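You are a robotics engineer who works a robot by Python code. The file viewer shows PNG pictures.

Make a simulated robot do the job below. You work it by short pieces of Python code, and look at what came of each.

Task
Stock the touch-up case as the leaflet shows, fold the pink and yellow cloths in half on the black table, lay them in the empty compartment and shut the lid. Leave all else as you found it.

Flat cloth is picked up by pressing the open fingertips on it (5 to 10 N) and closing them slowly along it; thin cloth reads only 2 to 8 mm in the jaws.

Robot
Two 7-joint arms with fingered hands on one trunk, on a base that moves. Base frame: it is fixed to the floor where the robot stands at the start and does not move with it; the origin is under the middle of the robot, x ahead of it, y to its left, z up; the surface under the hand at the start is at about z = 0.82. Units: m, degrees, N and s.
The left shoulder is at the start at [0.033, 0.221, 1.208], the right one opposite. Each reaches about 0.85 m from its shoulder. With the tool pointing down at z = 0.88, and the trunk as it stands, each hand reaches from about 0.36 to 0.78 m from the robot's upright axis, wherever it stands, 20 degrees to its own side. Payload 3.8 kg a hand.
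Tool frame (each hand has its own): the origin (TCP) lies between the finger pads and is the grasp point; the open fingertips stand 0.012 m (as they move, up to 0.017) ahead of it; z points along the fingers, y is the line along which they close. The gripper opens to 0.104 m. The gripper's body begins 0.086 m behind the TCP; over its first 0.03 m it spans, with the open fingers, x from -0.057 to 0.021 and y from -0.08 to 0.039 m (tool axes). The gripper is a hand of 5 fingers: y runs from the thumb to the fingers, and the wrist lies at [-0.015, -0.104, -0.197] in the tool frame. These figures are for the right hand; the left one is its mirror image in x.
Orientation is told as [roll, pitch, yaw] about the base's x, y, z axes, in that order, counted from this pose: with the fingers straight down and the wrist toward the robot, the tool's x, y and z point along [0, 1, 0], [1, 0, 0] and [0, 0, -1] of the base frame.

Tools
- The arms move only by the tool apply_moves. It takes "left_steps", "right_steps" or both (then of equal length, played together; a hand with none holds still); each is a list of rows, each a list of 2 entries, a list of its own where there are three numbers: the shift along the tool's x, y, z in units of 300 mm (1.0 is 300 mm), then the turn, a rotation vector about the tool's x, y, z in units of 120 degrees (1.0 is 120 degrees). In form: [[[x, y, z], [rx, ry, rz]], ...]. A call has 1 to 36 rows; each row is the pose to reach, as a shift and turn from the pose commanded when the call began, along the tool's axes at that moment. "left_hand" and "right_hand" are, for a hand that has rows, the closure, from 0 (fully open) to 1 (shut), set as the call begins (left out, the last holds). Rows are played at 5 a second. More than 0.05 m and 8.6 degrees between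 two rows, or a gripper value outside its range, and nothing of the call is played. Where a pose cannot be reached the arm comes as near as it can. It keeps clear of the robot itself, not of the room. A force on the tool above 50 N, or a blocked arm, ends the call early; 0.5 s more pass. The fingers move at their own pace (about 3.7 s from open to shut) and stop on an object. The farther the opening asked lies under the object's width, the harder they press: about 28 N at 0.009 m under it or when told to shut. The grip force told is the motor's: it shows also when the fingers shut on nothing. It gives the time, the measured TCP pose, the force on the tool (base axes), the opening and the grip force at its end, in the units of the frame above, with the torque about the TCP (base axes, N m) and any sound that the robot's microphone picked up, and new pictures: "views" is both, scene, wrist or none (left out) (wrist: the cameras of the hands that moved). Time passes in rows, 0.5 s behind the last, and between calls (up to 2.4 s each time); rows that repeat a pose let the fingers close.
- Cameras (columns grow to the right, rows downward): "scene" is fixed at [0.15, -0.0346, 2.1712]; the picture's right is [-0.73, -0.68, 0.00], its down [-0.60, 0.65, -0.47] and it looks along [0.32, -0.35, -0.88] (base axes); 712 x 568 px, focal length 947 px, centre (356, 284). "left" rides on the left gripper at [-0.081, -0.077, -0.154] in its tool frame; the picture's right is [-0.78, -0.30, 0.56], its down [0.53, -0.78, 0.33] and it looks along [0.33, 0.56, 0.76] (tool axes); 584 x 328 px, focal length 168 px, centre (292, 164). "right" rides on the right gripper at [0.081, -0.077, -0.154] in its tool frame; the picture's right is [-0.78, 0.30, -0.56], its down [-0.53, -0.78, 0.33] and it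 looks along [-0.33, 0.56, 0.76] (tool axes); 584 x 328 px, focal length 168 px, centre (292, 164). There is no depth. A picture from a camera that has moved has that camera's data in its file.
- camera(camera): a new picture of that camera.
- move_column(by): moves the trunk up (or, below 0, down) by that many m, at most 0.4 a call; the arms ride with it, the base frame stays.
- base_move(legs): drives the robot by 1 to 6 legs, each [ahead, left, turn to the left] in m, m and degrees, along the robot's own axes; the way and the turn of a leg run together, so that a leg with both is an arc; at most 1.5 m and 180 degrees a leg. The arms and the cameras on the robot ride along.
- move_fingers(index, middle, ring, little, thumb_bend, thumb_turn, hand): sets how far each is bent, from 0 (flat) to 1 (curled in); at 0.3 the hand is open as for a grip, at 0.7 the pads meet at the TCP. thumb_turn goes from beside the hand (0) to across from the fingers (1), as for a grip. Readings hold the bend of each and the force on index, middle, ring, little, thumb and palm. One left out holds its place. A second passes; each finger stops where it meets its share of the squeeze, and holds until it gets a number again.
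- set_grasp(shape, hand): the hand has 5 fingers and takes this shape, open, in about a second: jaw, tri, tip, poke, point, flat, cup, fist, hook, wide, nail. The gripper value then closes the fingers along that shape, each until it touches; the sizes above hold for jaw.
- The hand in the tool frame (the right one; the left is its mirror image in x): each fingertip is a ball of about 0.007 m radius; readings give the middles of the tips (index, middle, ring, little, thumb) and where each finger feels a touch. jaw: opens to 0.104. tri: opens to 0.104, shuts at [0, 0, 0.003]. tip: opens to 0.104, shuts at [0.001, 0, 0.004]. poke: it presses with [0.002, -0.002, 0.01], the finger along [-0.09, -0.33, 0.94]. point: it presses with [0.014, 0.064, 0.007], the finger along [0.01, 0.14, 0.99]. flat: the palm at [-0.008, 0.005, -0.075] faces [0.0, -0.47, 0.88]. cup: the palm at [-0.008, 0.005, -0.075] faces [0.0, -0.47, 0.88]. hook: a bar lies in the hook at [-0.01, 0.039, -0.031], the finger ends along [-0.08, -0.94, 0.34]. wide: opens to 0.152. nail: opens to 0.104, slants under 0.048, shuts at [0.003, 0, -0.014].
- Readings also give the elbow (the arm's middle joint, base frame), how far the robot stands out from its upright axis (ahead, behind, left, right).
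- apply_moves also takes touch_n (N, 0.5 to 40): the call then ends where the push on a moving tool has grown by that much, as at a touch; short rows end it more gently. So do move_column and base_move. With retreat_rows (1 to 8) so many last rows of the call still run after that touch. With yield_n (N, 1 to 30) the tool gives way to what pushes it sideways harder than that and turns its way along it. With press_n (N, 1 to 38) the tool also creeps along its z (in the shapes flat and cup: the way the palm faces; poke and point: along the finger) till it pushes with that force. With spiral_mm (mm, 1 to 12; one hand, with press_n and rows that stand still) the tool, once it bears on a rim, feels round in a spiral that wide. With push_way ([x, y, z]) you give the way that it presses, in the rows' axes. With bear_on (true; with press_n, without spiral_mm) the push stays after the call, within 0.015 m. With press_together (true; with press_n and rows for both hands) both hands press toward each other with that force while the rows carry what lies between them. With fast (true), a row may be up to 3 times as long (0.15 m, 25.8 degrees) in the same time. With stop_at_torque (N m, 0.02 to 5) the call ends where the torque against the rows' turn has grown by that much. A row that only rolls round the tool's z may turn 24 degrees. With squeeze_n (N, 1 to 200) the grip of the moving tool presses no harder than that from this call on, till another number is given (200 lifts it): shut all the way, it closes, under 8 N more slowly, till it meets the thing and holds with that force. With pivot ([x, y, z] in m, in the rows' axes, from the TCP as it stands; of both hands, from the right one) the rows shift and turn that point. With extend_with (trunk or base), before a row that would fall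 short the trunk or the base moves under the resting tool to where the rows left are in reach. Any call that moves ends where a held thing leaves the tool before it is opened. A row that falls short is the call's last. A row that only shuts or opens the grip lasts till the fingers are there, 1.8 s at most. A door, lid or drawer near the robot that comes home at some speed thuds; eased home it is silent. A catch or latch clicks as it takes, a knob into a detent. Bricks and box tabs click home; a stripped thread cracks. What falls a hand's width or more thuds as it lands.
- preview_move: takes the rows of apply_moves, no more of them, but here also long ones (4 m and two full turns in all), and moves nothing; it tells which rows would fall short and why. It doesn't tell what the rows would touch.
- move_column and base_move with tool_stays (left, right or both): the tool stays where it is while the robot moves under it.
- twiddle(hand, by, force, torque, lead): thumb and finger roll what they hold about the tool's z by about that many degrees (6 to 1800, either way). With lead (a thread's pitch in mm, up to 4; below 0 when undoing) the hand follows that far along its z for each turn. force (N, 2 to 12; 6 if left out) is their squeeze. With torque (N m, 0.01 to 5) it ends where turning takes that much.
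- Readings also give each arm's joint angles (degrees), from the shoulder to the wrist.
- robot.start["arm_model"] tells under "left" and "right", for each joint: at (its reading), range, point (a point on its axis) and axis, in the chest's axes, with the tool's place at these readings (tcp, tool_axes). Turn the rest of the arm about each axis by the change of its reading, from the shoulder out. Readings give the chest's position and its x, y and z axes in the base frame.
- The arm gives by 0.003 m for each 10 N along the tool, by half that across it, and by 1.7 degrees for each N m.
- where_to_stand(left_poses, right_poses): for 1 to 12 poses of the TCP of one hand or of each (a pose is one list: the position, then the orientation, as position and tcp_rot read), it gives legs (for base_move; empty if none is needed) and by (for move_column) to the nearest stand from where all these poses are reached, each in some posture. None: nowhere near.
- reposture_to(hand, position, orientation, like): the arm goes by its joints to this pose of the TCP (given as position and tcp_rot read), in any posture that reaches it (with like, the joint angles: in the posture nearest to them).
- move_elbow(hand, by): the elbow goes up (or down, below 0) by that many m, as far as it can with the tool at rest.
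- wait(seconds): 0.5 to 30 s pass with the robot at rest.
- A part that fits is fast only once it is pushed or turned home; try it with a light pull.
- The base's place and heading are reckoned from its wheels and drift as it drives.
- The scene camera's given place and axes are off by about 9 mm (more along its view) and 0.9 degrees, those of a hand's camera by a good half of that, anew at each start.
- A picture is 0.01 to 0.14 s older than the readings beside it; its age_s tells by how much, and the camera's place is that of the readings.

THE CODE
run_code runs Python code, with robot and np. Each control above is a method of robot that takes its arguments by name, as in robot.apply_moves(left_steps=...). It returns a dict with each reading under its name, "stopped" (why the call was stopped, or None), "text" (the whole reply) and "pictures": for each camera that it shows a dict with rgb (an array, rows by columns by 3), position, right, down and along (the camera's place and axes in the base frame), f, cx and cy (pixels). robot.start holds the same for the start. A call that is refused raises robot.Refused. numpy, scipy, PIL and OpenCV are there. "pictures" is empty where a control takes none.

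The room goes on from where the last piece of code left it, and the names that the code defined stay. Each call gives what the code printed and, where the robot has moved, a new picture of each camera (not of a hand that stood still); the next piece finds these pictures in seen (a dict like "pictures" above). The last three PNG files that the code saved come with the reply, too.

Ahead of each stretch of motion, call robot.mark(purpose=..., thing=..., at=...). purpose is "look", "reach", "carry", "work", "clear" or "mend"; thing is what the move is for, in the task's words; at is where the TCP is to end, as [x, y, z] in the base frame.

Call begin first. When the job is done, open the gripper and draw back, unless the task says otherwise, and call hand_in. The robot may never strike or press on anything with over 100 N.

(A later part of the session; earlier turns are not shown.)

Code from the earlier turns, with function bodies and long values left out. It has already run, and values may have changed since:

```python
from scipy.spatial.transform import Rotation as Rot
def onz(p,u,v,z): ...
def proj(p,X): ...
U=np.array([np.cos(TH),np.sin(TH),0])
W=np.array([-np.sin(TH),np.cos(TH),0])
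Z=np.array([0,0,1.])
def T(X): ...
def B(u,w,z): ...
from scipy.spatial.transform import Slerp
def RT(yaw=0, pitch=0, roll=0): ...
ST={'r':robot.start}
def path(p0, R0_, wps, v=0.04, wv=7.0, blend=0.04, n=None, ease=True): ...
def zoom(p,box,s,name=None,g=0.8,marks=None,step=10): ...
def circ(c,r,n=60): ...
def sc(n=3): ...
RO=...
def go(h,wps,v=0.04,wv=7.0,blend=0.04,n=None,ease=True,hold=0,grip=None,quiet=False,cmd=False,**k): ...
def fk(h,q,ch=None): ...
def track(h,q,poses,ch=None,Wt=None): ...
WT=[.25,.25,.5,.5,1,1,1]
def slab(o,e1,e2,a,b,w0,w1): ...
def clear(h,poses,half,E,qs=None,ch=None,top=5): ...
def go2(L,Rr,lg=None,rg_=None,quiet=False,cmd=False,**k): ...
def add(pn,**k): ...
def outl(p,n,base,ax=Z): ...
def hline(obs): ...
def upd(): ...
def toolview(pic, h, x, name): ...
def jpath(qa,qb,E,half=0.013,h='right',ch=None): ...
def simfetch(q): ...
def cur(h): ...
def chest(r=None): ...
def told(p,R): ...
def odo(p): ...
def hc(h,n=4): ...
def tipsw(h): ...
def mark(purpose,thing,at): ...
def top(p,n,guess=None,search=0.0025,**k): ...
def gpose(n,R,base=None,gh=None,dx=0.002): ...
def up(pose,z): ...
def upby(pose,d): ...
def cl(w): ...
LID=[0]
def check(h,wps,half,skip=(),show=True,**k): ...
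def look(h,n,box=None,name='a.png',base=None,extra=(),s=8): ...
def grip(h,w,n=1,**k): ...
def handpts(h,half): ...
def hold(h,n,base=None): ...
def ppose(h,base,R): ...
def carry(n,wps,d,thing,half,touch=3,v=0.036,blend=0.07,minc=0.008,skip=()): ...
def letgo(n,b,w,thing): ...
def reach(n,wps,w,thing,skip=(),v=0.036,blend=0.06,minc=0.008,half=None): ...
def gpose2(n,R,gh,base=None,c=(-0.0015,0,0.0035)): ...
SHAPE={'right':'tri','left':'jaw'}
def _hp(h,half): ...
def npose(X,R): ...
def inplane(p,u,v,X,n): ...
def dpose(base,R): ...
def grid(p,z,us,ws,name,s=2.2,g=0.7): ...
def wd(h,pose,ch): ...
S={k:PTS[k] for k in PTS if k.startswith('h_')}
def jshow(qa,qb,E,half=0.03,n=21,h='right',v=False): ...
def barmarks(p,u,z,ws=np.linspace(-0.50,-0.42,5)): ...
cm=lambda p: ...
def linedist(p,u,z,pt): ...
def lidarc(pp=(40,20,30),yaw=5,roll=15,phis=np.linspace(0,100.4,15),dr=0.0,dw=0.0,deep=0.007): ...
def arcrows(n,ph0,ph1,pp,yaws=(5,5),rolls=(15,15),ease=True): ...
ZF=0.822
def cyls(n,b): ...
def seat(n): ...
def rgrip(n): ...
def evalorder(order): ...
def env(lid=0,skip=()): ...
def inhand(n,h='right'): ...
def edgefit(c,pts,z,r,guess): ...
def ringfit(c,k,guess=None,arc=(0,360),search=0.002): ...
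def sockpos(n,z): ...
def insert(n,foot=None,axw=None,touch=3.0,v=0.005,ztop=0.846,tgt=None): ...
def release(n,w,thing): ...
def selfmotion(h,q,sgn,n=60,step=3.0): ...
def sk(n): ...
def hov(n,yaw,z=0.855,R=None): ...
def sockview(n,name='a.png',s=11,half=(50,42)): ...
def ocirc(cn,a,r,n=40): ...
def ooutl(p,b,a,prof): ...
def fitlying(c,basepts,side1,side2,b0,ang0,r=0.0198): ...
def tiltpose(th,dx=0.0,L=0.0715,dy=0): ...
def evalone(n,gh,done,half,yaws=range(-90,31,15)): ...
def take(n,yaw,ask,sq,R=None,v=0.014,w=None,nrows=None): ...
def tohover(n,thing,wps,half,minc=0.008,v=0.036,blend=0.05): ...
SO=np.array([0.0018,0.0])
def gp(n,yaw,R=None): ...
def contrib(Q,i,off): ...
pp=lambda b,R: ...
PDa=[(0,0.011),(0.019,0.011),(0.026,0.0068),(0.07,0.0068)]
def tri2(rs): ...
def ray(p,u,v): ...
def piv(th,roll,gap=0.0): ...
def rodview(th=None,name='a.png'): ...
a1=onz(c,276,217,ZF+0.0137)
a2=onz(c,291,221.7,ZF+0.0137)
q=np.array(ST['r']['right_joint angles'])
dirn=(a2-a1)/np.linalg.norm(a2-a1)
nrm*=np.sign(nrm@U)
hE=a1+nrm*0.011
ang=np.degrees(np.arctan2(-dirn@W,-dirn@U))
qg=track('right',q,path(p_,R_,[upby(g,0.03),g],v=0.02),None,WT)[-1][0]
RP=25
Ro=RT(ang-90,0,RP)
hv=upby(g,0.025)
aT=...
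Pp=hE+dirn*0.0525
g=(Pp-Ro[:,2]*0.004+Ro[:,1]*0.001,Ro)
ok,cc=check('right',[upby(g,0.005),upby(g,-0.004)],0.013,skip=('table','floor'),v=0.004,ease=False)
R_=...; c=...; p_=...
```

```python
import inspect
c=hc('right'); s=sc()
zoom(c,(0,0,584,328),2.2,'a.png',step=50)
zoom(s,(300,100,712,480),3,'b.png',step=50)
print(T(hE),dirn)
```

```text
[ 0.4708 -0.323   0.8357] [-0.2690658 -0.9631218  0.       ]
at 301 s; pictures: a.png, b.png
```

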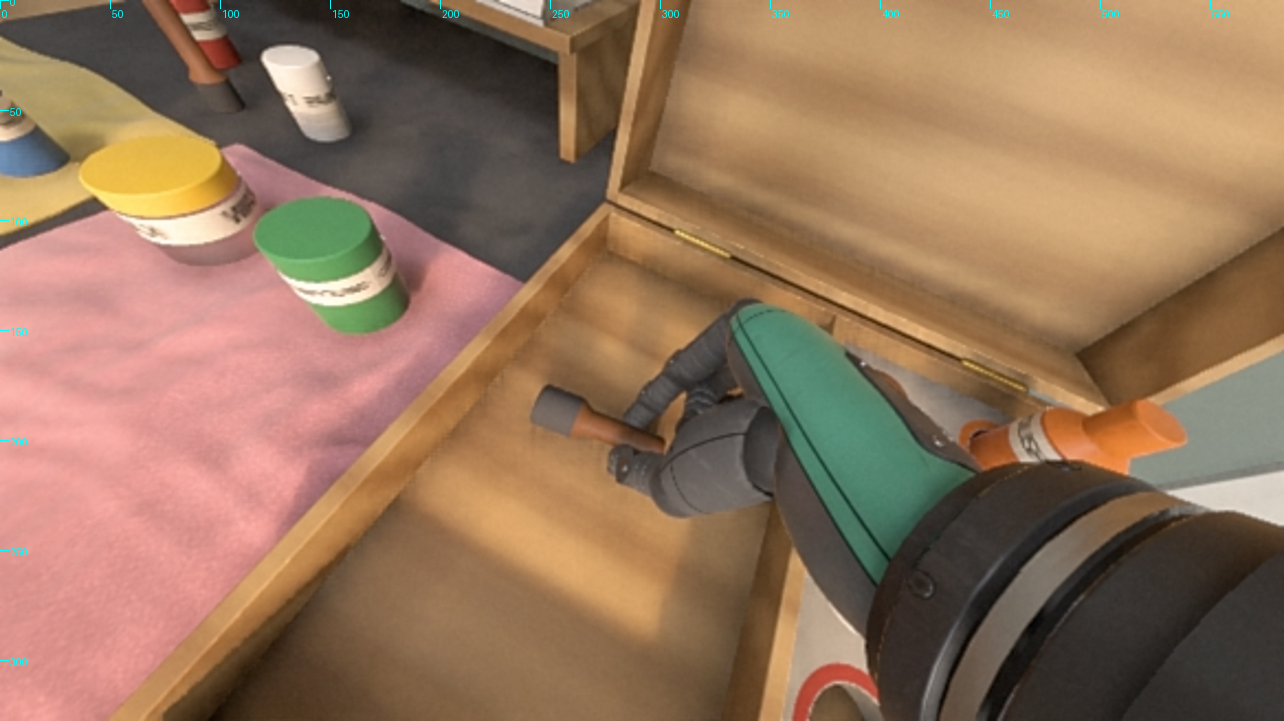

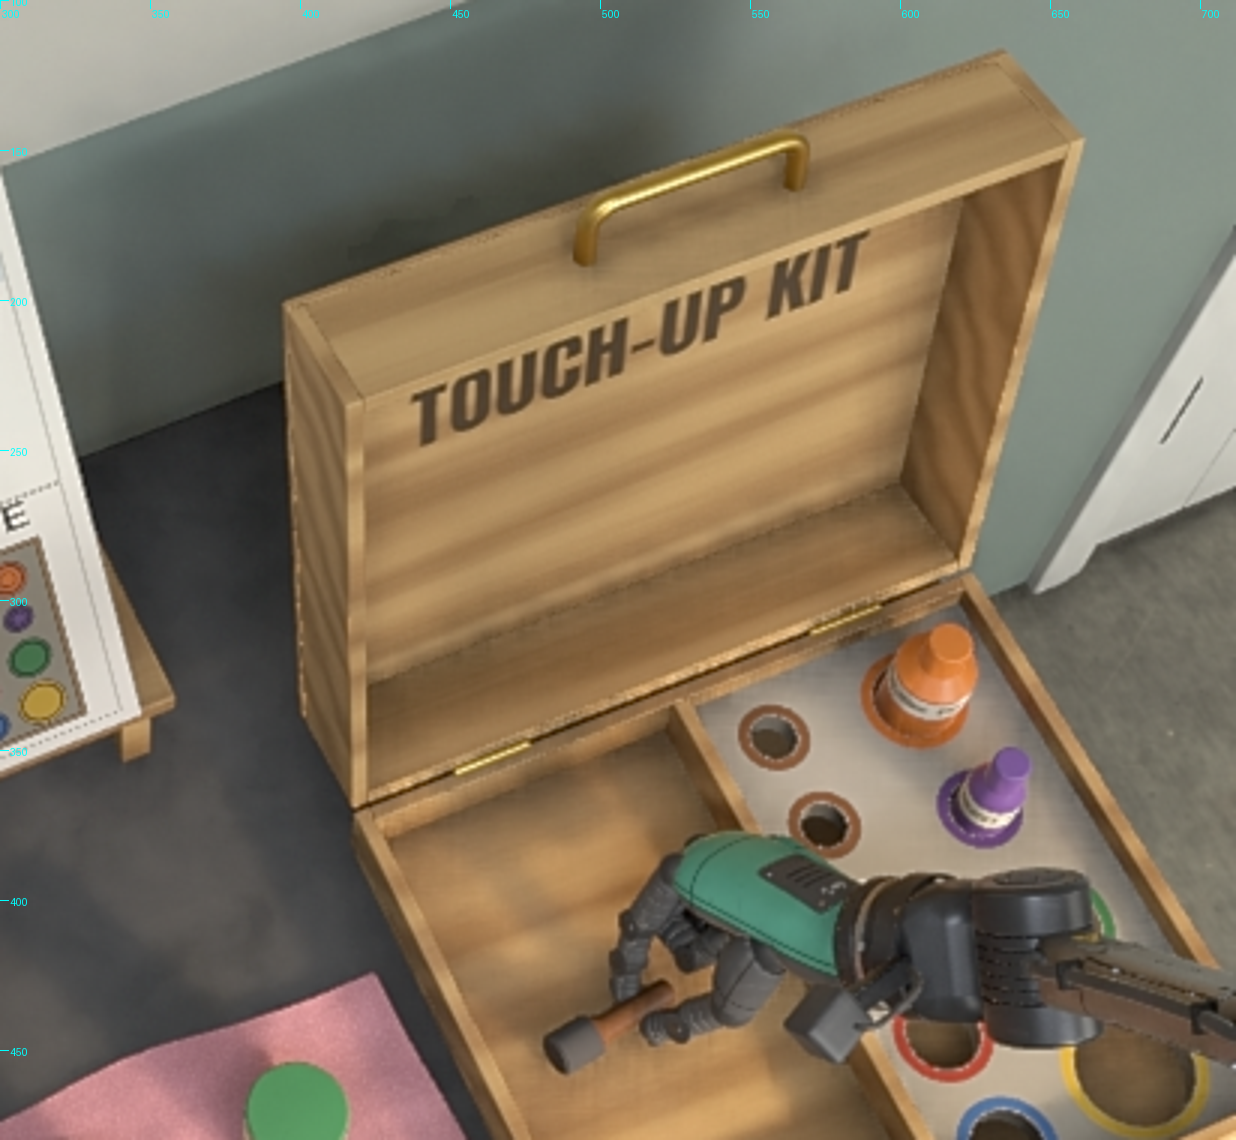

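```python
p_,R_=cur('right')
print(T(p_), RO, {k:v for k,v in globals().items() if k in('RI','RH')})
zoom(c,(230,160,320,230),12,'a.png',step=10)
zoom(s,(470,400,550,470),12,'b.png',step=10)
print(SHAPE)
E=env(LID[0]); print(E.keys())
# rod in hand
a_w=np.array([*dirn[:2],-0.06]); a_w/=np.linalg.norm(a_w)
bH=R_.T@(hE-p_); aH=R_.T@a_w; print(bH.round(4),aH.round(3))
def upright(yaw):
    R=RT(yaw,0,-69); a=R@aH; rv=np.cross(a,Z); ang=np.arcsin(np.linalg.norm(rv)); return Rot.from_rotvec(rv/np.linalg.norm(rv)*ang).as_matrix()@R
for k in ('h_b1','h_b2'):
    for yaw in (-30,-20,-10,0,10,20,30,45):
        R=upright(yaw); P=S[k]*[1,1,0]+B(*SO,0.8237)-R@bH
        wps=[(p_+Z*0.06,R_),(P+Z*0.08,R),(P,R)]
        ps=path(p_,R_,wps,v=0.02); o=track('right',ST['r']['right_joint angles'],ps,Wt=WT)
        print(k,yaw,T(P),o[-1][0].round(0),round(max(e for a,e in o),4),clear('right',[ps[-1]],0.012,E,[o[-1][0]],top=4))
```

```text
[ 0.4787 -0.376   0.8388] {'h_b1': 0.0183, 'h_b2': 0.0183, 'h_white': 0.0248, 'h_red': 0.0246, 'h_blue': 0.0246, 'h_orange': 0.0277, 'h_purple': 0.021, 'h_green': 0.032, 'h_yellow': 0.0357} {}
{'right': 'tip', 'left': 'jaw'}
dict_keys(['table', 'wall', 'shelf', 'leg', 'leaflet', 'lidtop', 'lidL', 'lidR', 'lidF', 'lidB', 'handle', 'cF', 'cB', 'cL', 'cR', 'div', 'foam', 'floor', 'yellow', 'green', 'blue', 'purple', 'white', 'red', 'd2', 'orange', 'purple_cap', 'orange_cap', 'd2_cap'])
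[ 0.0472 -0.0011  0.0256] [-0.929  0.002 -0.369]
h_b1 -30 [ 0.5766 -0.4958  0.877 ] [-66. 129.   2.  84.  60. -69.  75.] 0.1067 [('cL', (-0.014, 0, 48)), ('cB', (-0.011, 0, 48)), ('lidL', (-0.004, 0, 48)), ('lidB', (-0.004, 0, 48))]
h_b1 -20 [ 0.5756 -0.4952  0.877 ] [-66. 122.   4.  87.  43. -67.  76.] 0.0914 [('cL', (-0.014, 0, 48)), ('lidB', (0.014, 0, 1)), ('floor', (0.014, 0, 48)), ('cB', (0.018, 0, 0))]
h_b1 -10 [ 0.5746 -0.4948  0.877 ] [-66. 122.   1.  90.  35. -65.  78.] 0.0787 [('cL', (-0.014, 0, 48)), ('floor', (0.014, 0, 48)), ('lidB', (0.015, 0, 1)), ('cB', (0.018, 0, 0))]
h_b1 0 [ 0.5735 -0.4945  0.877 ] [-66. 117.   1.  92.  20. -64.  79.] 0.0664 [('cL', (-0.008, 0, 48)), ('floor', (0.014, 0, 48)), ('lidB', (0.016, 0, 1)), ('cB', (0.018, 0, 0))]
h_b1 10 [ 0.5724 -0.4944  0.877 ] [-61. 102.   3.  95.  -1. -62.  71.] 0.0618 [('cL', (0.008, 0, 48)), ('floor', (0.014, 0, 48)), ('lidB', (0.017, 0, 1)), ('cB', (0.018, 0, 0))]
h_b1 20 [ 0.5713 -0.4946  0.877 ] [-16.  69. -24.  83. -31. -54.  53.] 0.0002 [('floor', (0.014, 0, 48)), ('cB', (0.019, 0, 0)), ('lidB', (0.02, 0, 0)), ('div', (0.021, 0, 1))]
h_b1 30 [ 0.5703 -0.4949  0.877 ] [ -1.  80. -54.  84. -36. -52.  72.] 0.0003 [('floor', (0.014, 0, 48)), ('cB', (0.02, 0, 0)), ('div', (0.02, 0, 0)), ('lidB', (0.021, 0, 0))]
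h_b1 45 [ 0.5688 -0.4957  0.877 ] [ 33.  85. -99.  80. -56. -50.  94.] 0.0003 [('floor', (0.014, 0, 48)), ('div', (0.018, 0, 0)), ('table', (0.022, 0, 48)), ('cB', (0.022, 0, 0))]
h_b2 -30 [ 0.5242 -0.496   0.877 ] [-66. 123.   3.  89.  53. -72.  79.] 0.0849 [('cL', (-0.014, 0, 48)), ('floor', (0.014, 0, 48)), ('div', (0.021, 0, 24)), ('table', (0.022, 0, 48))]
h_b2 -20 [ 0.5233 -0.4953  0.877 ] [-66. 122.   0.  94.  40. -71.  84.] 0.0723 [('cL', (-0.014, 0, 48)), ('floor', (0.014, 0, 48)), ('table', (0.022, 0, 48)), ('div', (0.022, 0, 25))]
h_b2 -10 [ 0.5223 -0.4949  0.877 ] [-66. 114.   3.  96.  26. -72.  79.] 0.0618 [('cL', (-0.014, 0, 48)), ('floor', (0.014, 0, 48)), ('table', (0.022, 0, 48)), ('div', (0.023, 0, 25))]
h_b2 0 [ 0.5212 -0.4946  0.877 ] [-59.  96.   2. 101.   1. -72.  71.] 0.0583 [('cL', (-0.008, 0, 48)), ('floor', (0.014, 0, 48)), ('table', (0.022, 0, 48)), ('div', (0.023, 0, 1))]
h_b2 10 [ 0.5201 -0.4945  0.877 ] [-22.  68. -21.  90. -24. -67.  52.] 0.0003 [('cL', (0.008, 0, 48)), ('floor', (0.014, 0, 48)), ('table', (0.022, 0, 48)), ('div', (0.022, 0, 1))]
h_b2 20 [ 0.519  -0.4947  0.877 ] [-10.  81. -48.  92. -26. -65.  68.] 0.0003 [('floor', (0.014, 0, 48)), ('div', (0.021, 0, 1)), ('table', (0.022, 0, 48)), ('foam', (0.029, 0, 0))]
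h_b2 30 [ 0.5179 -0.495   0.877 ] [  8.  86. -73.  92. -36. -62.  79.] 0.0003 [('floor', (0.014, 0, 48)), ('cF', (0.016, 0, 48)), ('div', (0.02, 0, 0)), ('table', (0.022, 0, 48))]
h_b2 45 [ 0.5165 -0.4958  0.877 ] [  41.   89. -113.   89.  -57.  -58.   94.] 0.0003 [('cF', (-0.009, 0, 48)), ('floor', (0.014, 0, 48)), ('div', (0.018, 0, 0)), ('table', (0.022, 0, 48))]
at 301 s; pictures: a.png, b.png
```

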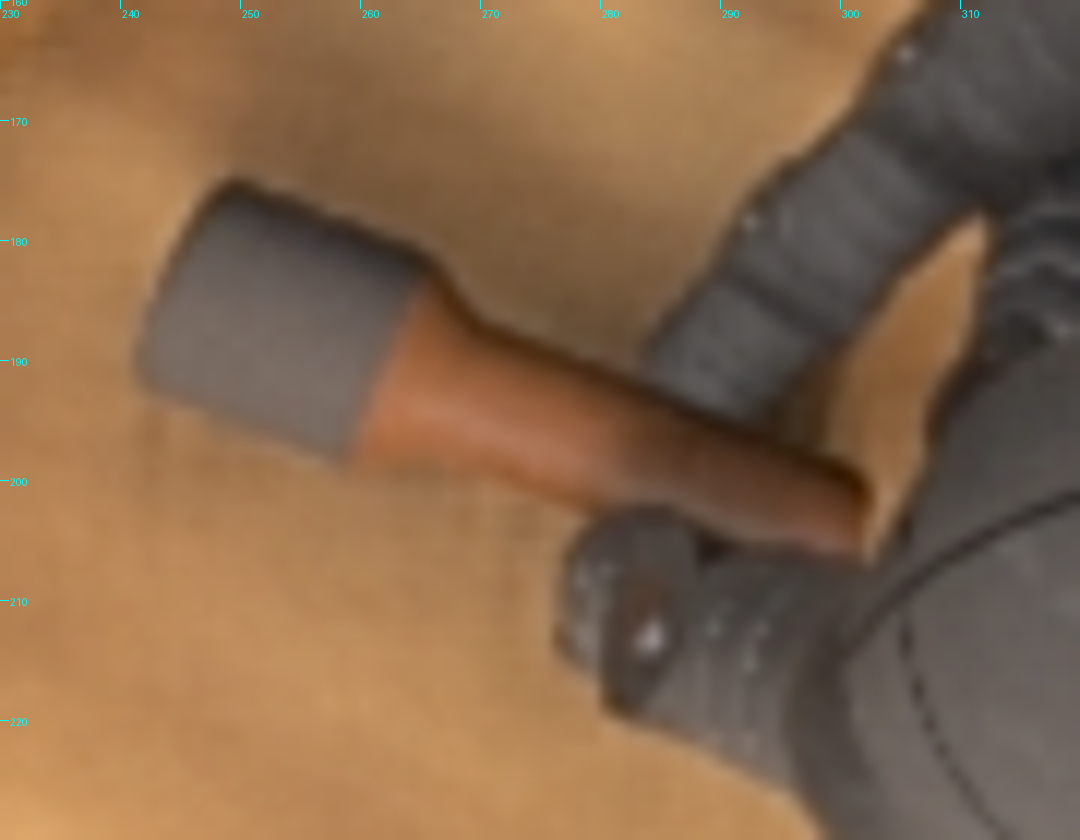

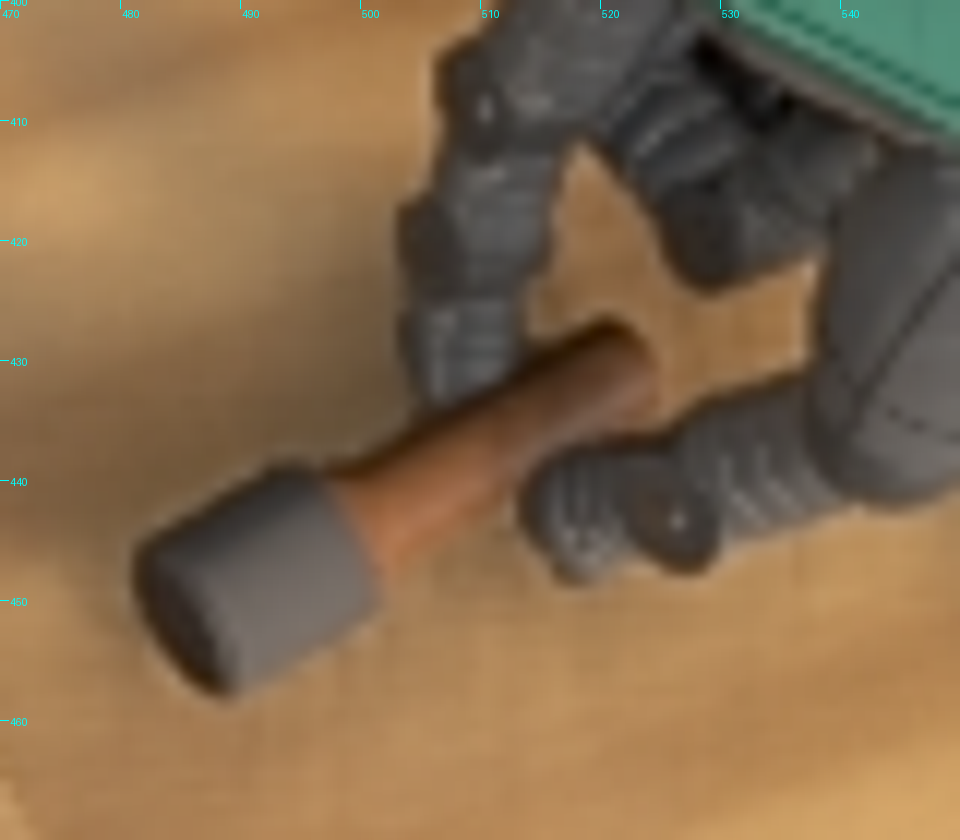

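```python
p_,R_=cur('right')
wps=[(p_+Z*0.04,R_)]
ok,cc=check('right',wps,0.012,v=0.008)
if ok:
    R=upright(25); P=S['h_b1']*[1,1,0]+B(*SO,0.8237)-R@bH
    mark('mend','brown dauber',P)
    r=go('right',wps,v=0.008); print(r['right_touch'],r['right_fingertips'])
    c=hc('right'); s=sc(); p_,R_=cur('right'); b=p_+R_@bH; a=R_@aH
    zoom(c,(220,150,330,240),10,'a.png',step=10,marks=ooutl(c,b,a,PDa))
    uv=proj(s,b+a*0.035).astype(int); zoom(s,(uv[0]-45,uv[1]-40,uv[0]+45,uv[1]+40),10,'b.png',step=10,marks=ooutl(s,b,a,PDa))
```

```text
8 rows ['every row is in reach'] [('floor', (0.007, 0, 24)), ('table', (0.015, 0, 24)), ('div', (0.027, 0, 22)), ('foam', (0.037, 0, 20))] q [  85.  102. -133.   87.   -1.   22.  111.] minmarg 1.0 q6 24.0
t 303.3 stopped: None
right T [ 0.4778 -0.3731  0.8787] rpy [25.1, 0.2, -15.7] F [0.6, 0.1, 0.2] w 0.0059 g 3.1 elbow [ 0.1741 -0.4693  1.303 ] q [74.9, 100.3, -125.5, 86.6, 7.2, 21.7, 104.7] ff [4.3, 0.0, 0.1, 0.1, 4.2, 0.1]
    right joints allow a turn about the tool's z of: [20.0, -80.0]
    robot x, y, heading: [0.0002, 0.0111, -0.2]
    chest position: [-0.0302, 0.0127, 1.3119]
[[0.0004, 0.0066, 0.0054], None, None, None, [-0.0001, -0.0083, 0.0046]] [[0.0008, 0.0114, 0.005], [-0.0088, -0.0022, -0.0534], [-0.0249, -0.0064, -0.0606], [-0.0369, -0.0072, -0.0676], [0.0009, -0.013, 0.0039]]
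at 303 s; pictures: scene, right, a.png, b.png
```

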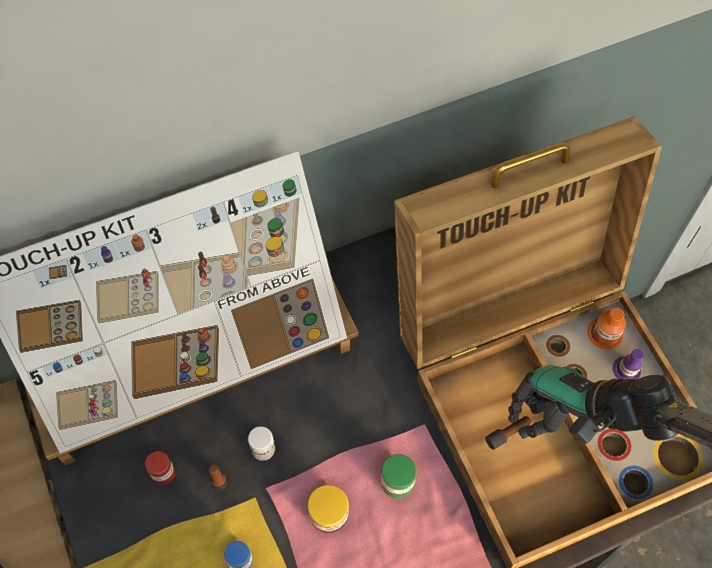

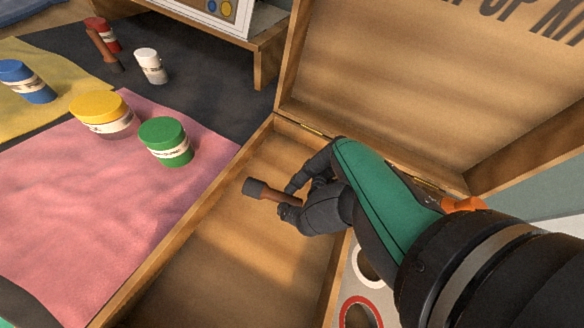

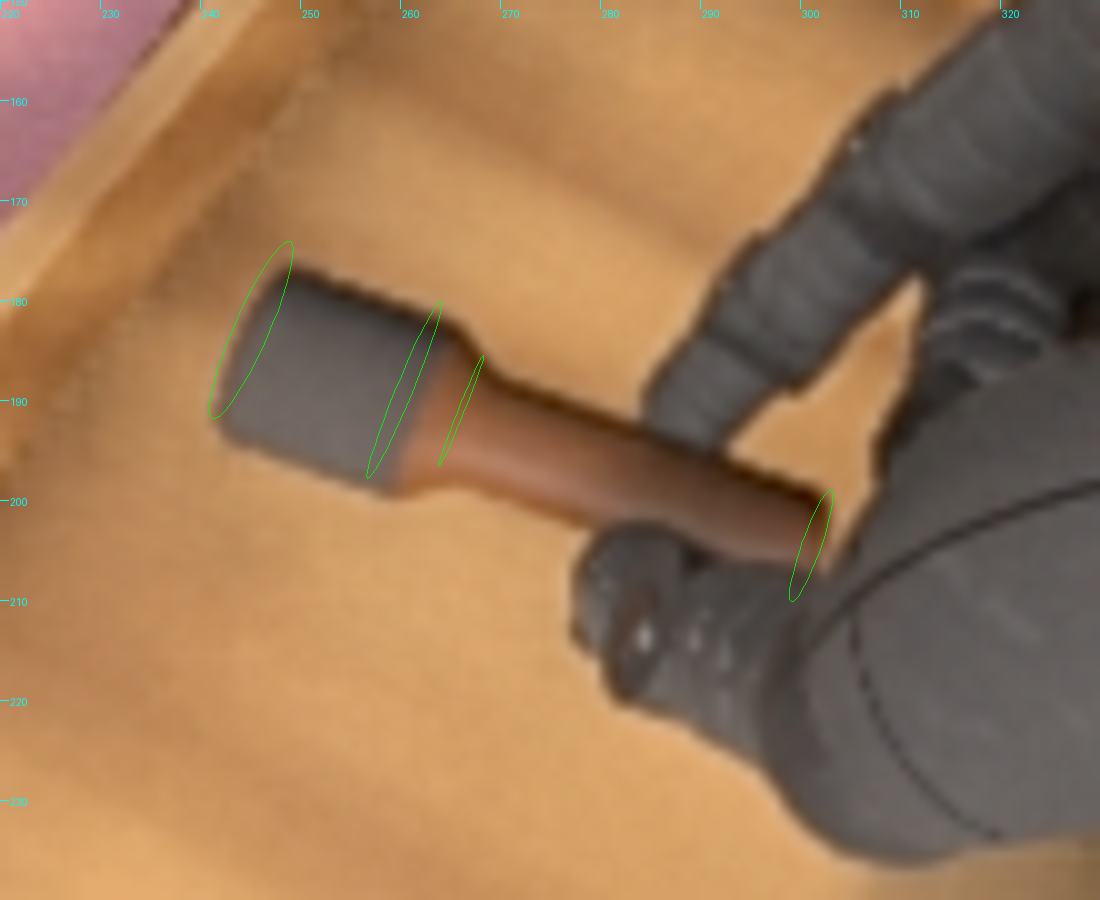

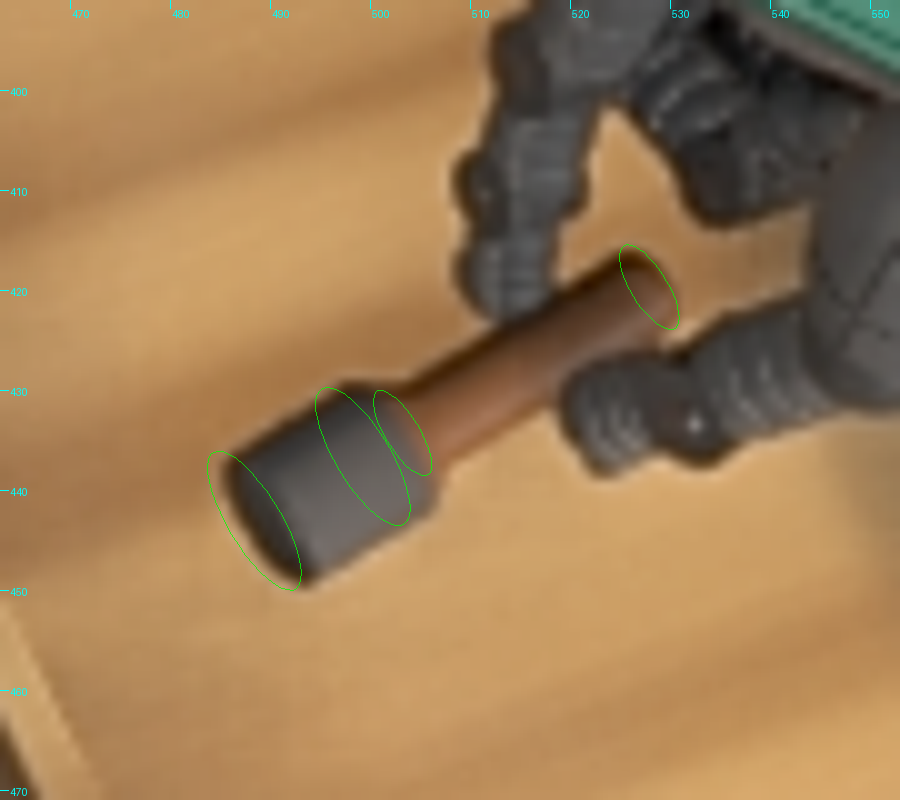

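```python
def silh(p,b,a,prof,hs):
    # silhouette edge points (two sides) at heights hs, plus outward normals in the picture
    o=np.array(p['position']); out=[]
    H_=[x for x,_ in prof]; Rr=[x for _,x in prof]
    for h in hs:
        X=b+a*h; v=X-o; n=np.cross(a,v); n/=np.linalg.norm(n); r=np.interp(h,H_,Rr)
        for sg in (1,-1):
            e=proj(p,X+sg*n*r); m=e-proj(p,X); out.append((h,sg,e,m/np.linalg.norm(m)))
    return out
from scipy.ndimage import map_coordinates
def edge_at(p,e,m,L=3.0):
    ts=np.arange(-L,L+1e-6,0.25); t_=np.array([-m[1],m[0]]); im=np.log(p['rgb'].astype(float)+8)
    pr=np.mean([np.stack([map_coordinates(im[...,k],[(e[1]+ts*m[1]+d*t_[1])-0.5,(e[0]+ts*m[0]+d*t_[0])-0.5],order=1) for k in range(3)],-1) for d in(-0.7,0,0.7)],0)
    lin=np.exp(pr); g=np.linalg.norm(lin[4:]-lin[:-4],axis=1); i=np.argmax(g); lo=max(i-3,0); hi=min(i+4,len(g)); w=(g[lo:hi]-g[lo:hi].min())
    return e+m*(ts[2:-2][lo:hi]@w/max(w.sum(),1e-6)),g[i]
def axis_obs(p,b,a,hs):
    S_=silh(p,b,a,PDa,hs); res=[]
    for i in range(0,len(S_),2):
        e1,g1=edge_at(p,S_[i][2],S_[i][3]); e2,g2=edge_at(p,S_[i+1][2],S_[i+1][3])
        X=b+a*S_[i][0]; mm=np.linalg.norm(X-np.array(p['position']))
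        sc_=np.linalg.norm(S_[i][2]-S_[i+1][2])/(2*np.interp(S_[i][0],*zip(*PDa)))
        res.append((S_[i][0],(e1+e2)/2,np.linalg.norm(e1-e2)/sc_,((e1+e2)/2-(S_[i][2]+S_[i+1][2])/2)@S_[i][3]/sc_,min(g1,g2)))
    return res
for p in (c,s):
    for x in axis_obs(p,b,a,[0.004,0.009,0.014,0.018,0.03,0.035,0.04,0.064,0.067]): print(x[0],x[1].round(1),'dia %.4f off %.4f g %.0f'%x[2:])
    print()
R=upright(25); P=S['h_b1']*[1,1,0]+B(*SO,0.864)-R@bH
sl=Slerp([0,1],Rot.from_matrix([R_,R]))
wps=[(B(0.50,-0.395,0.905),sl(0.45).as_matrix()),(B(0.545,-0.44,0.92),sl(0.9).as_matrix()),(P,R)]
ok,cc=check('right',wps,0.012,v=0.015,wv=5.5)
ps=path(p_,R_,wps,v=0.015,wv=5.5); o=track('right',ST['r']['right_joint angles'],ps,Wt=WT)
for (pp,RR),(q,e) in zip(ps,o): print(T(pp),T(pp+RR@bH),q.round(0),round(e,4),T(fk('right',q)[2][3]).round(2))
```

```text
0.004 [247.7 185.9] dia 0.0222 off -0.0020 g 54
0.009 [251.8 187.4] dia 0.0220 off -0.0019 g 62
0.014 [255.9 188.9] dia 0.0221 off -0.0018 g 70
0.018 [259.2 190. ] dia 0.0220 off -0.0016 g 75
0.03 [268.9 193.4] dia 0.0140 off -0.0014 g 56
0.035 [273.  194.7] dia 0.0139 off -0.0011 g 48
0.04 [277.  196.3] dia 0.0140 off -0.0011 g 62
0.064 [296.7 201.8] dia 0.0106 off 0.0012 g 40
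0.067 [299.1 202.7] dia 0.0106 off 0.0012 g 19

0.004 [491.1 442.3] dia 0.0214 off -0.0010 g 81
0.009 [494.  440.7] dia 0.0219 off -0.0011 g 79
0.014 [496.8 439. ] dia 0.0217 off -0.0010 g 79
0.018 [499.1 437.6] dia 0.0219 off -0.0010 g 74
0.03 [505.7 433.4] dia 0.0140 off -0.0006 g 62
0.035 [508.6 431.8] dia 0.0137 off -0.0007 g 56
0.04 [511.4 430.1] dia 0.0136 off -0.0007 g 54
0.064 [524.6 421.7] dia 0.0130 off -0.0000 g 38
0.067 [526.7 421.4] dia 0.0154 off -0.0011 g 49

22 rows ['every row is in reach'] [('floor', (0.046, 0, 24)), ('div', (0.047, 0, 21)), ('cL', (0.052, 18, 48)), ('lidB', (0.053, 21, 0))] q [ 19.  87. -73.  92. -25. -57.  68.] minmarg 23.0 q6 58.0
[ 0.4791 -0.3774  0.8799] [ 0.471  -0.3245  0.875 ] [  75.  101. -124.   88.    4.   20.  106.] 0.0 [ 0.17 -0.47  1.3 ]
[ 0.4814 -0.3793  0.8826] [ 0.4728 -0.327   0.8737] [  73.  102. -122.   91.   -3.   15.  109.] 0.0001 [ 0.17 -0.48  1.31]
[ 0.4841 -0.3816  0.8859] [ 0.4752 -0.3304  0.8722] [  70.  103. -117.   94.  -13.   10.  116.] 0.0 [ 0.16 -0.48  1.31]
[ 0.4868 -0.3839  0.8892] [ 0.4776 -0.3343  0.8708] [  62.  103. -109.   97.  -27.    4.  127.] 0.0001 [ 0.17 -0.47  1.32]
[ 0.4896 -0.3862  0.8924] [ 0.4802 -0.3385  0.8696] [ 41. 103. -92. 100. -32.  -2. 133.] 0.0001 [ 0.18 -0.47  1.34]
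[ 0.4925 -0.3888  0.8956] [ 0.4832 -0.3434  0.8684] [ 28. 104. -81. 103. -19.  -8. 119.] 0.0 [ 0.19 -0.46  1.35]
[ 0.4959 -0.3918  0.8986] [ 0.4867 -0.3491  0.8672] [ 24. 104. -76. 105. -11. -14. 108.] 0.0 [ 0.19 -0.46  1.36]
[ 0.4996 -0.3952  0.9014] [ 0.4907 -0.3556  0.8662] [ 22. 104. -74. 107.  -7. -19. 100.] 0.0002 [ 0.2  -0.46  1.36]
[ 0.5036 -0.399   0.904 ] [ 0.4952 -0.3628  0.8653] [ 21. 104. -73. 108.  -5. -25.  95.] 0.0 [ 0.2  -0.46  1.35]
[ 0.508  -0.4033  0.9065] [ 0.5002 -0.3707  0.8645] [ 21. 103. -72. 109.  -5. -30.  90.] 0.0 [ 0.2  -0.46  1.35]
[ 0.5128 -0.4079  0.9088] [ 0.5057 -0.3793  0.8639] [ 21. 102. -72. 110.  -5. -35.  86.] 0.0 [ 0.2  -0.46  1.34]
[ 0.518  -0.413   0.9109] [ 0.5117 -0.3886  0.8635] [ 20. 100. -72. 110.  -6. -40.  82.] 0.0 [ 0.21 -0.46  1.34]
[ 0.5238 -0.4188  0.9129] [ 0.5185 -0.3987  0.8634] [ 20.  98. -71. 109.  -8. -44.  79.] 0.0 [ 0.21 -0.46  1.33]
[ 0.5308 -0.4263  0.9151] [ 0.5266 -0.4108  0.8638] [ 20.  97. -71. 108. -10. -48.  76.] 0.0 [ 0.21 -0.46  1.32]
[ 0.5373 -0.4342  0.9167] [ 0.5342 -0.4232  0.8642] [ 20.  95. -71. 106. -12. -52.  73.] 0.0 [ 0.21 -0.46  1.31]
[ 0.5433 -0.4423  0.9179] [ 0.5415 -0.436   0.8646] [ 20.  93. -71. 104. -15. -55.  70.] 0.0 [ 0.22 -0.46  1.3 ]
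[ 0.5488 -0.4506  0.9186] [ 0.5482 -0.4487  0.8649] [ 19.  91. -72. 102. -18. -58.  68.] 0.0 [ 0.22 -0.45  1.29]
[ 0.5538 -0.4592  0.9189] [ 0.5537 -0.4593  0.8651] [ 19.  90. -72. 100. -19. -58.  68.] 0.0002 [ 0.22 -0.45  1.29]
[ 0.5584 -0.4684  0.9186] [ 0.559  -0.4706  0.8649] [ 19.  89. -72.  98. -21. -58.  67.] 0.0003 [ 0.22 -0.45  1.28]
[ 0.5646 -0.4816  0.918 ] [ 0.5658 -0.4857  0.8644] [ 19.  88. -72.  95. -23. -58.  68.] 0.0 [ 0.22 -0.45  1.28]
[ 0.5691 -0.4911  0.9175] [ 0.5707 -0.4967  0.8641] [ 19.  87. -73.  93. -24. -57.  68.] 0.0002 [ 0.22 -0.45  1.27]
[ 0.5708 -0.4947  0.9173] [ 0.5726 -0.5008  0.864 ] [ 19.  87. -73.  92. -25. -57.  68.] 0.0 [ 0.22 -0.45  1.27]
at 303 s; pictures: scene
```

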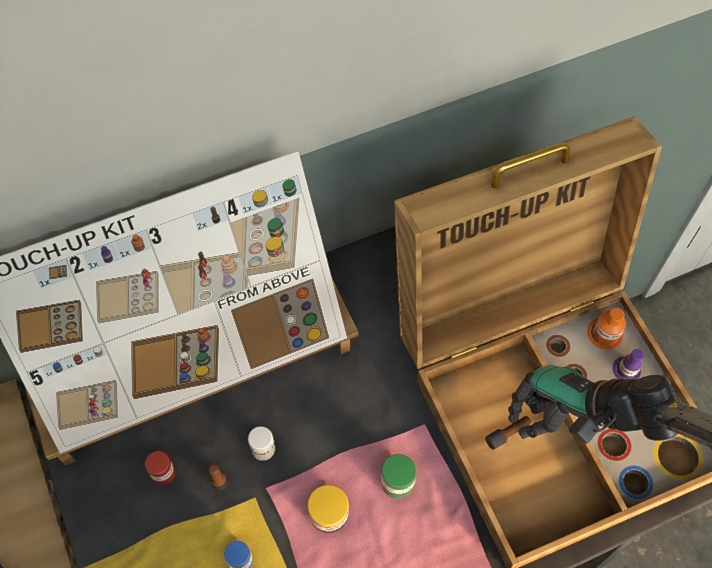

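```python
def nvec(p,b,a): 
    n=np.cross(a,b+a*0.03-np.array(p['position'])); return n/np.linalg.norm(n)
n1=nvec(c,b,a); n2=nvec(s,b,a); print(R_.T@n1,R_.T@n2)
b2=b+n1*(-0.0021); a2=a+n1*0.025; a2/=np.linalg.norm(a2)
bH=R_.T@(b2-p_); aH=R_.T@a2; print(bH.round(4),aH.round(3),(bH+aH*0.052).round(4))
R=upright(25); P=S['h_b1']*[1,1,0]+B(*SO,0.864)-R@bH
sl=Slerp([0,1],Rot.from_matrix([R_,R]))
wps=[(B(0.50,-0.395,0.905),sl(0.45).as_matrix()),(B(0.545,-0.44,0.92),sl(0.9).as_matrix()),(P,R)]
ok,cc=check('right',wps,0.012,v=0.013,wv=4.5)
if ok:
    mark('carry','brown dauber',P-Z*0.04)
    r=go('right',wps,v=0.013,wv=4.5); print(r['right_touch'],r['right_fingertips'])
    c=hc('right'); s=sc(); p_,R_=cur('right'); b=p_+R_@bH; a=R_@aH; print(T(b),T(a))
    zoom(c,(190,140,330,250),8,'a.png',step=10,marks=ooutl(c,b,a,PDa)+[proj(c,circ(S[kk]+B(*SO,0),RO[kk])) for kk in ('h_b1','h_b2')])
    uv=proj(s,b+a*0.02).astype(int); zoom(s,(uv[0]-45,uv[1]-40,uv[0]+45,uv[1]+40),10,'b.png',step=10,marks=ooutl(s,b,a,PDa)+[proj(s,circ(S[kk],RO[kk])) for kk in ('h_b1','h_b2')])
```

```text
[ 0.13955276  0.9274173  -0.34701898] [ 0.07792518  0.97836336 -0.19165804]
[ 0.0469 -0.003   0.0263] [-0.926  0.025 -0.378] [-0.0012 -0.0017  0.0066]
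26 rows ['every row is in reach'] [('floor', (0.045, 0, 24)), ('div', (0.047, 0, 21)), ('cL', (0.052, 22, 48)), ('lidB', (0.053, 25, 0))] q [ 23.  87. -77.  92. -26. -57.  70.] minmarg 22.0 q6 58.0
t 308.7 stopped: None
right T [ 0.571  -0.4907  0.9177] rpy [-67.8, -1.7, 1.9] F [-0.7, -0.6, 0.2] w 0.0059 g 3.7 elbow [ 0.2254 -0.4465  1.2728] q [26.6, 87.0, -80.8, 91.8, -25.7, -57.6, 70.4] ff [4.2, 0.0, 0.0, 0.0, 4.0, 0.0]
    right joints allow a turn about the tool's z of: [140.0, -220.0]
    robot x, y, heading: [0.0002, 0.0111, -0.2]
    chest position: [-0.03, 0.0126, 1.3119]
[[-0.0004, 0.0062, 0.0047], None, None, None, [-0.0005, -0.0083, 0.0044]] [[0.0008, 0.0114, 0.005], [-0.0088, -0.0022, -0.0534], [-0.0249, -0.0064, -0.0606], [-0.0369, -0.0072, -0.0676], [0.0009, -0.013, 0.0039]]
[ 0.5729 -0.5008  0.8642] [-0.0044 -0.002   1.    ]
at 309 s; pictures: scene, right, a.png, b.png
```

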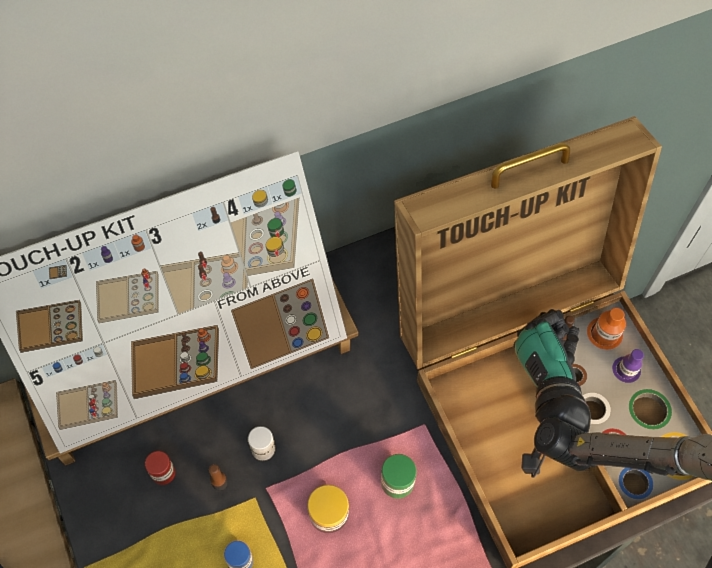

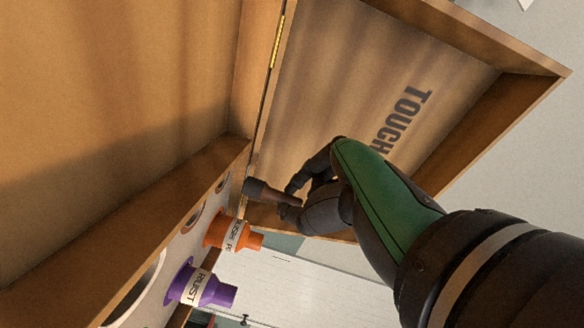

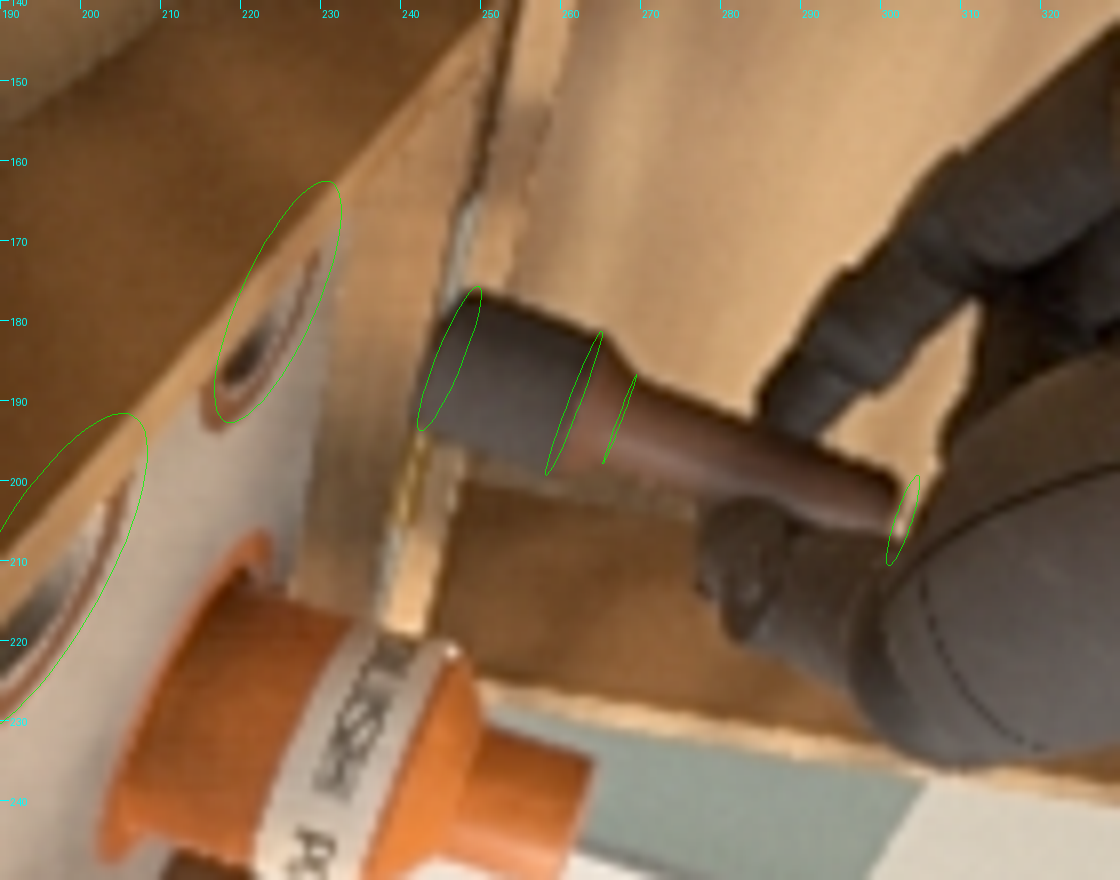

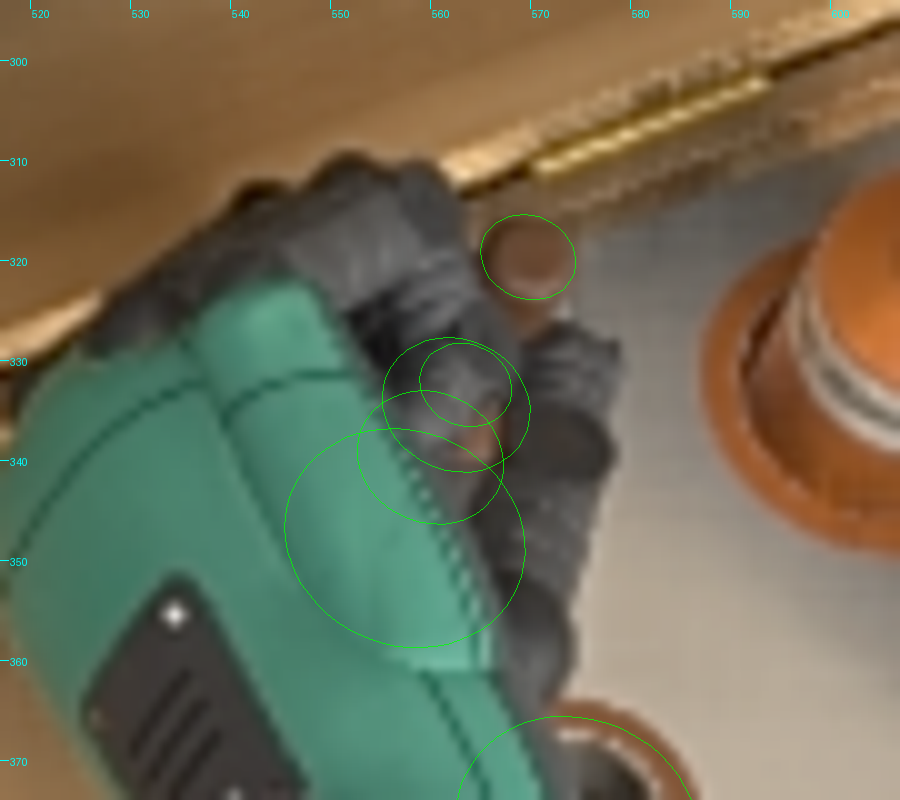

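```python
s=sc(10); c=hc('right',10)
for k,arc in (('h_green',(0,360)),('h_blue',(0,360)),('h_white',(0,360)),('h_b2',(0,360)),('h_purple',(0,360)),('h_orange',(0,360))):
    cc,rr,e=ringfit(s,k,None,search=0.004,arc=arc); print(k,(T(cc)-T(S[k]))[:2],round(e,5))
zoom(s,(540,290,690,510),6,'a.png',g=0.7,marks=[proj(s,circ(S[kk],RO[kk])) for kk in S])
zoom(s,(550,308,586,352),26,'b.png',g=0.55,step=5)
zoom(c,(208,165,312,215),12,'c.png',g=0.5,step=5)
```

```text
h_green [ 1.1e-03 -1.0e-04] 0.00057
h_blue [-0.0018  0.0027] 0.00199
h_white [ 0.0024 -0.0004] 0.00037
h_b2 [ 0.0023 -0.0016] 0.00048
h_purple [ 0.0008 -0.001 ] 0.00052
h_orange [ 0.0012 -0.0031] 0.00035
at 309 s; pictures: a.png, b.png, c.png
```

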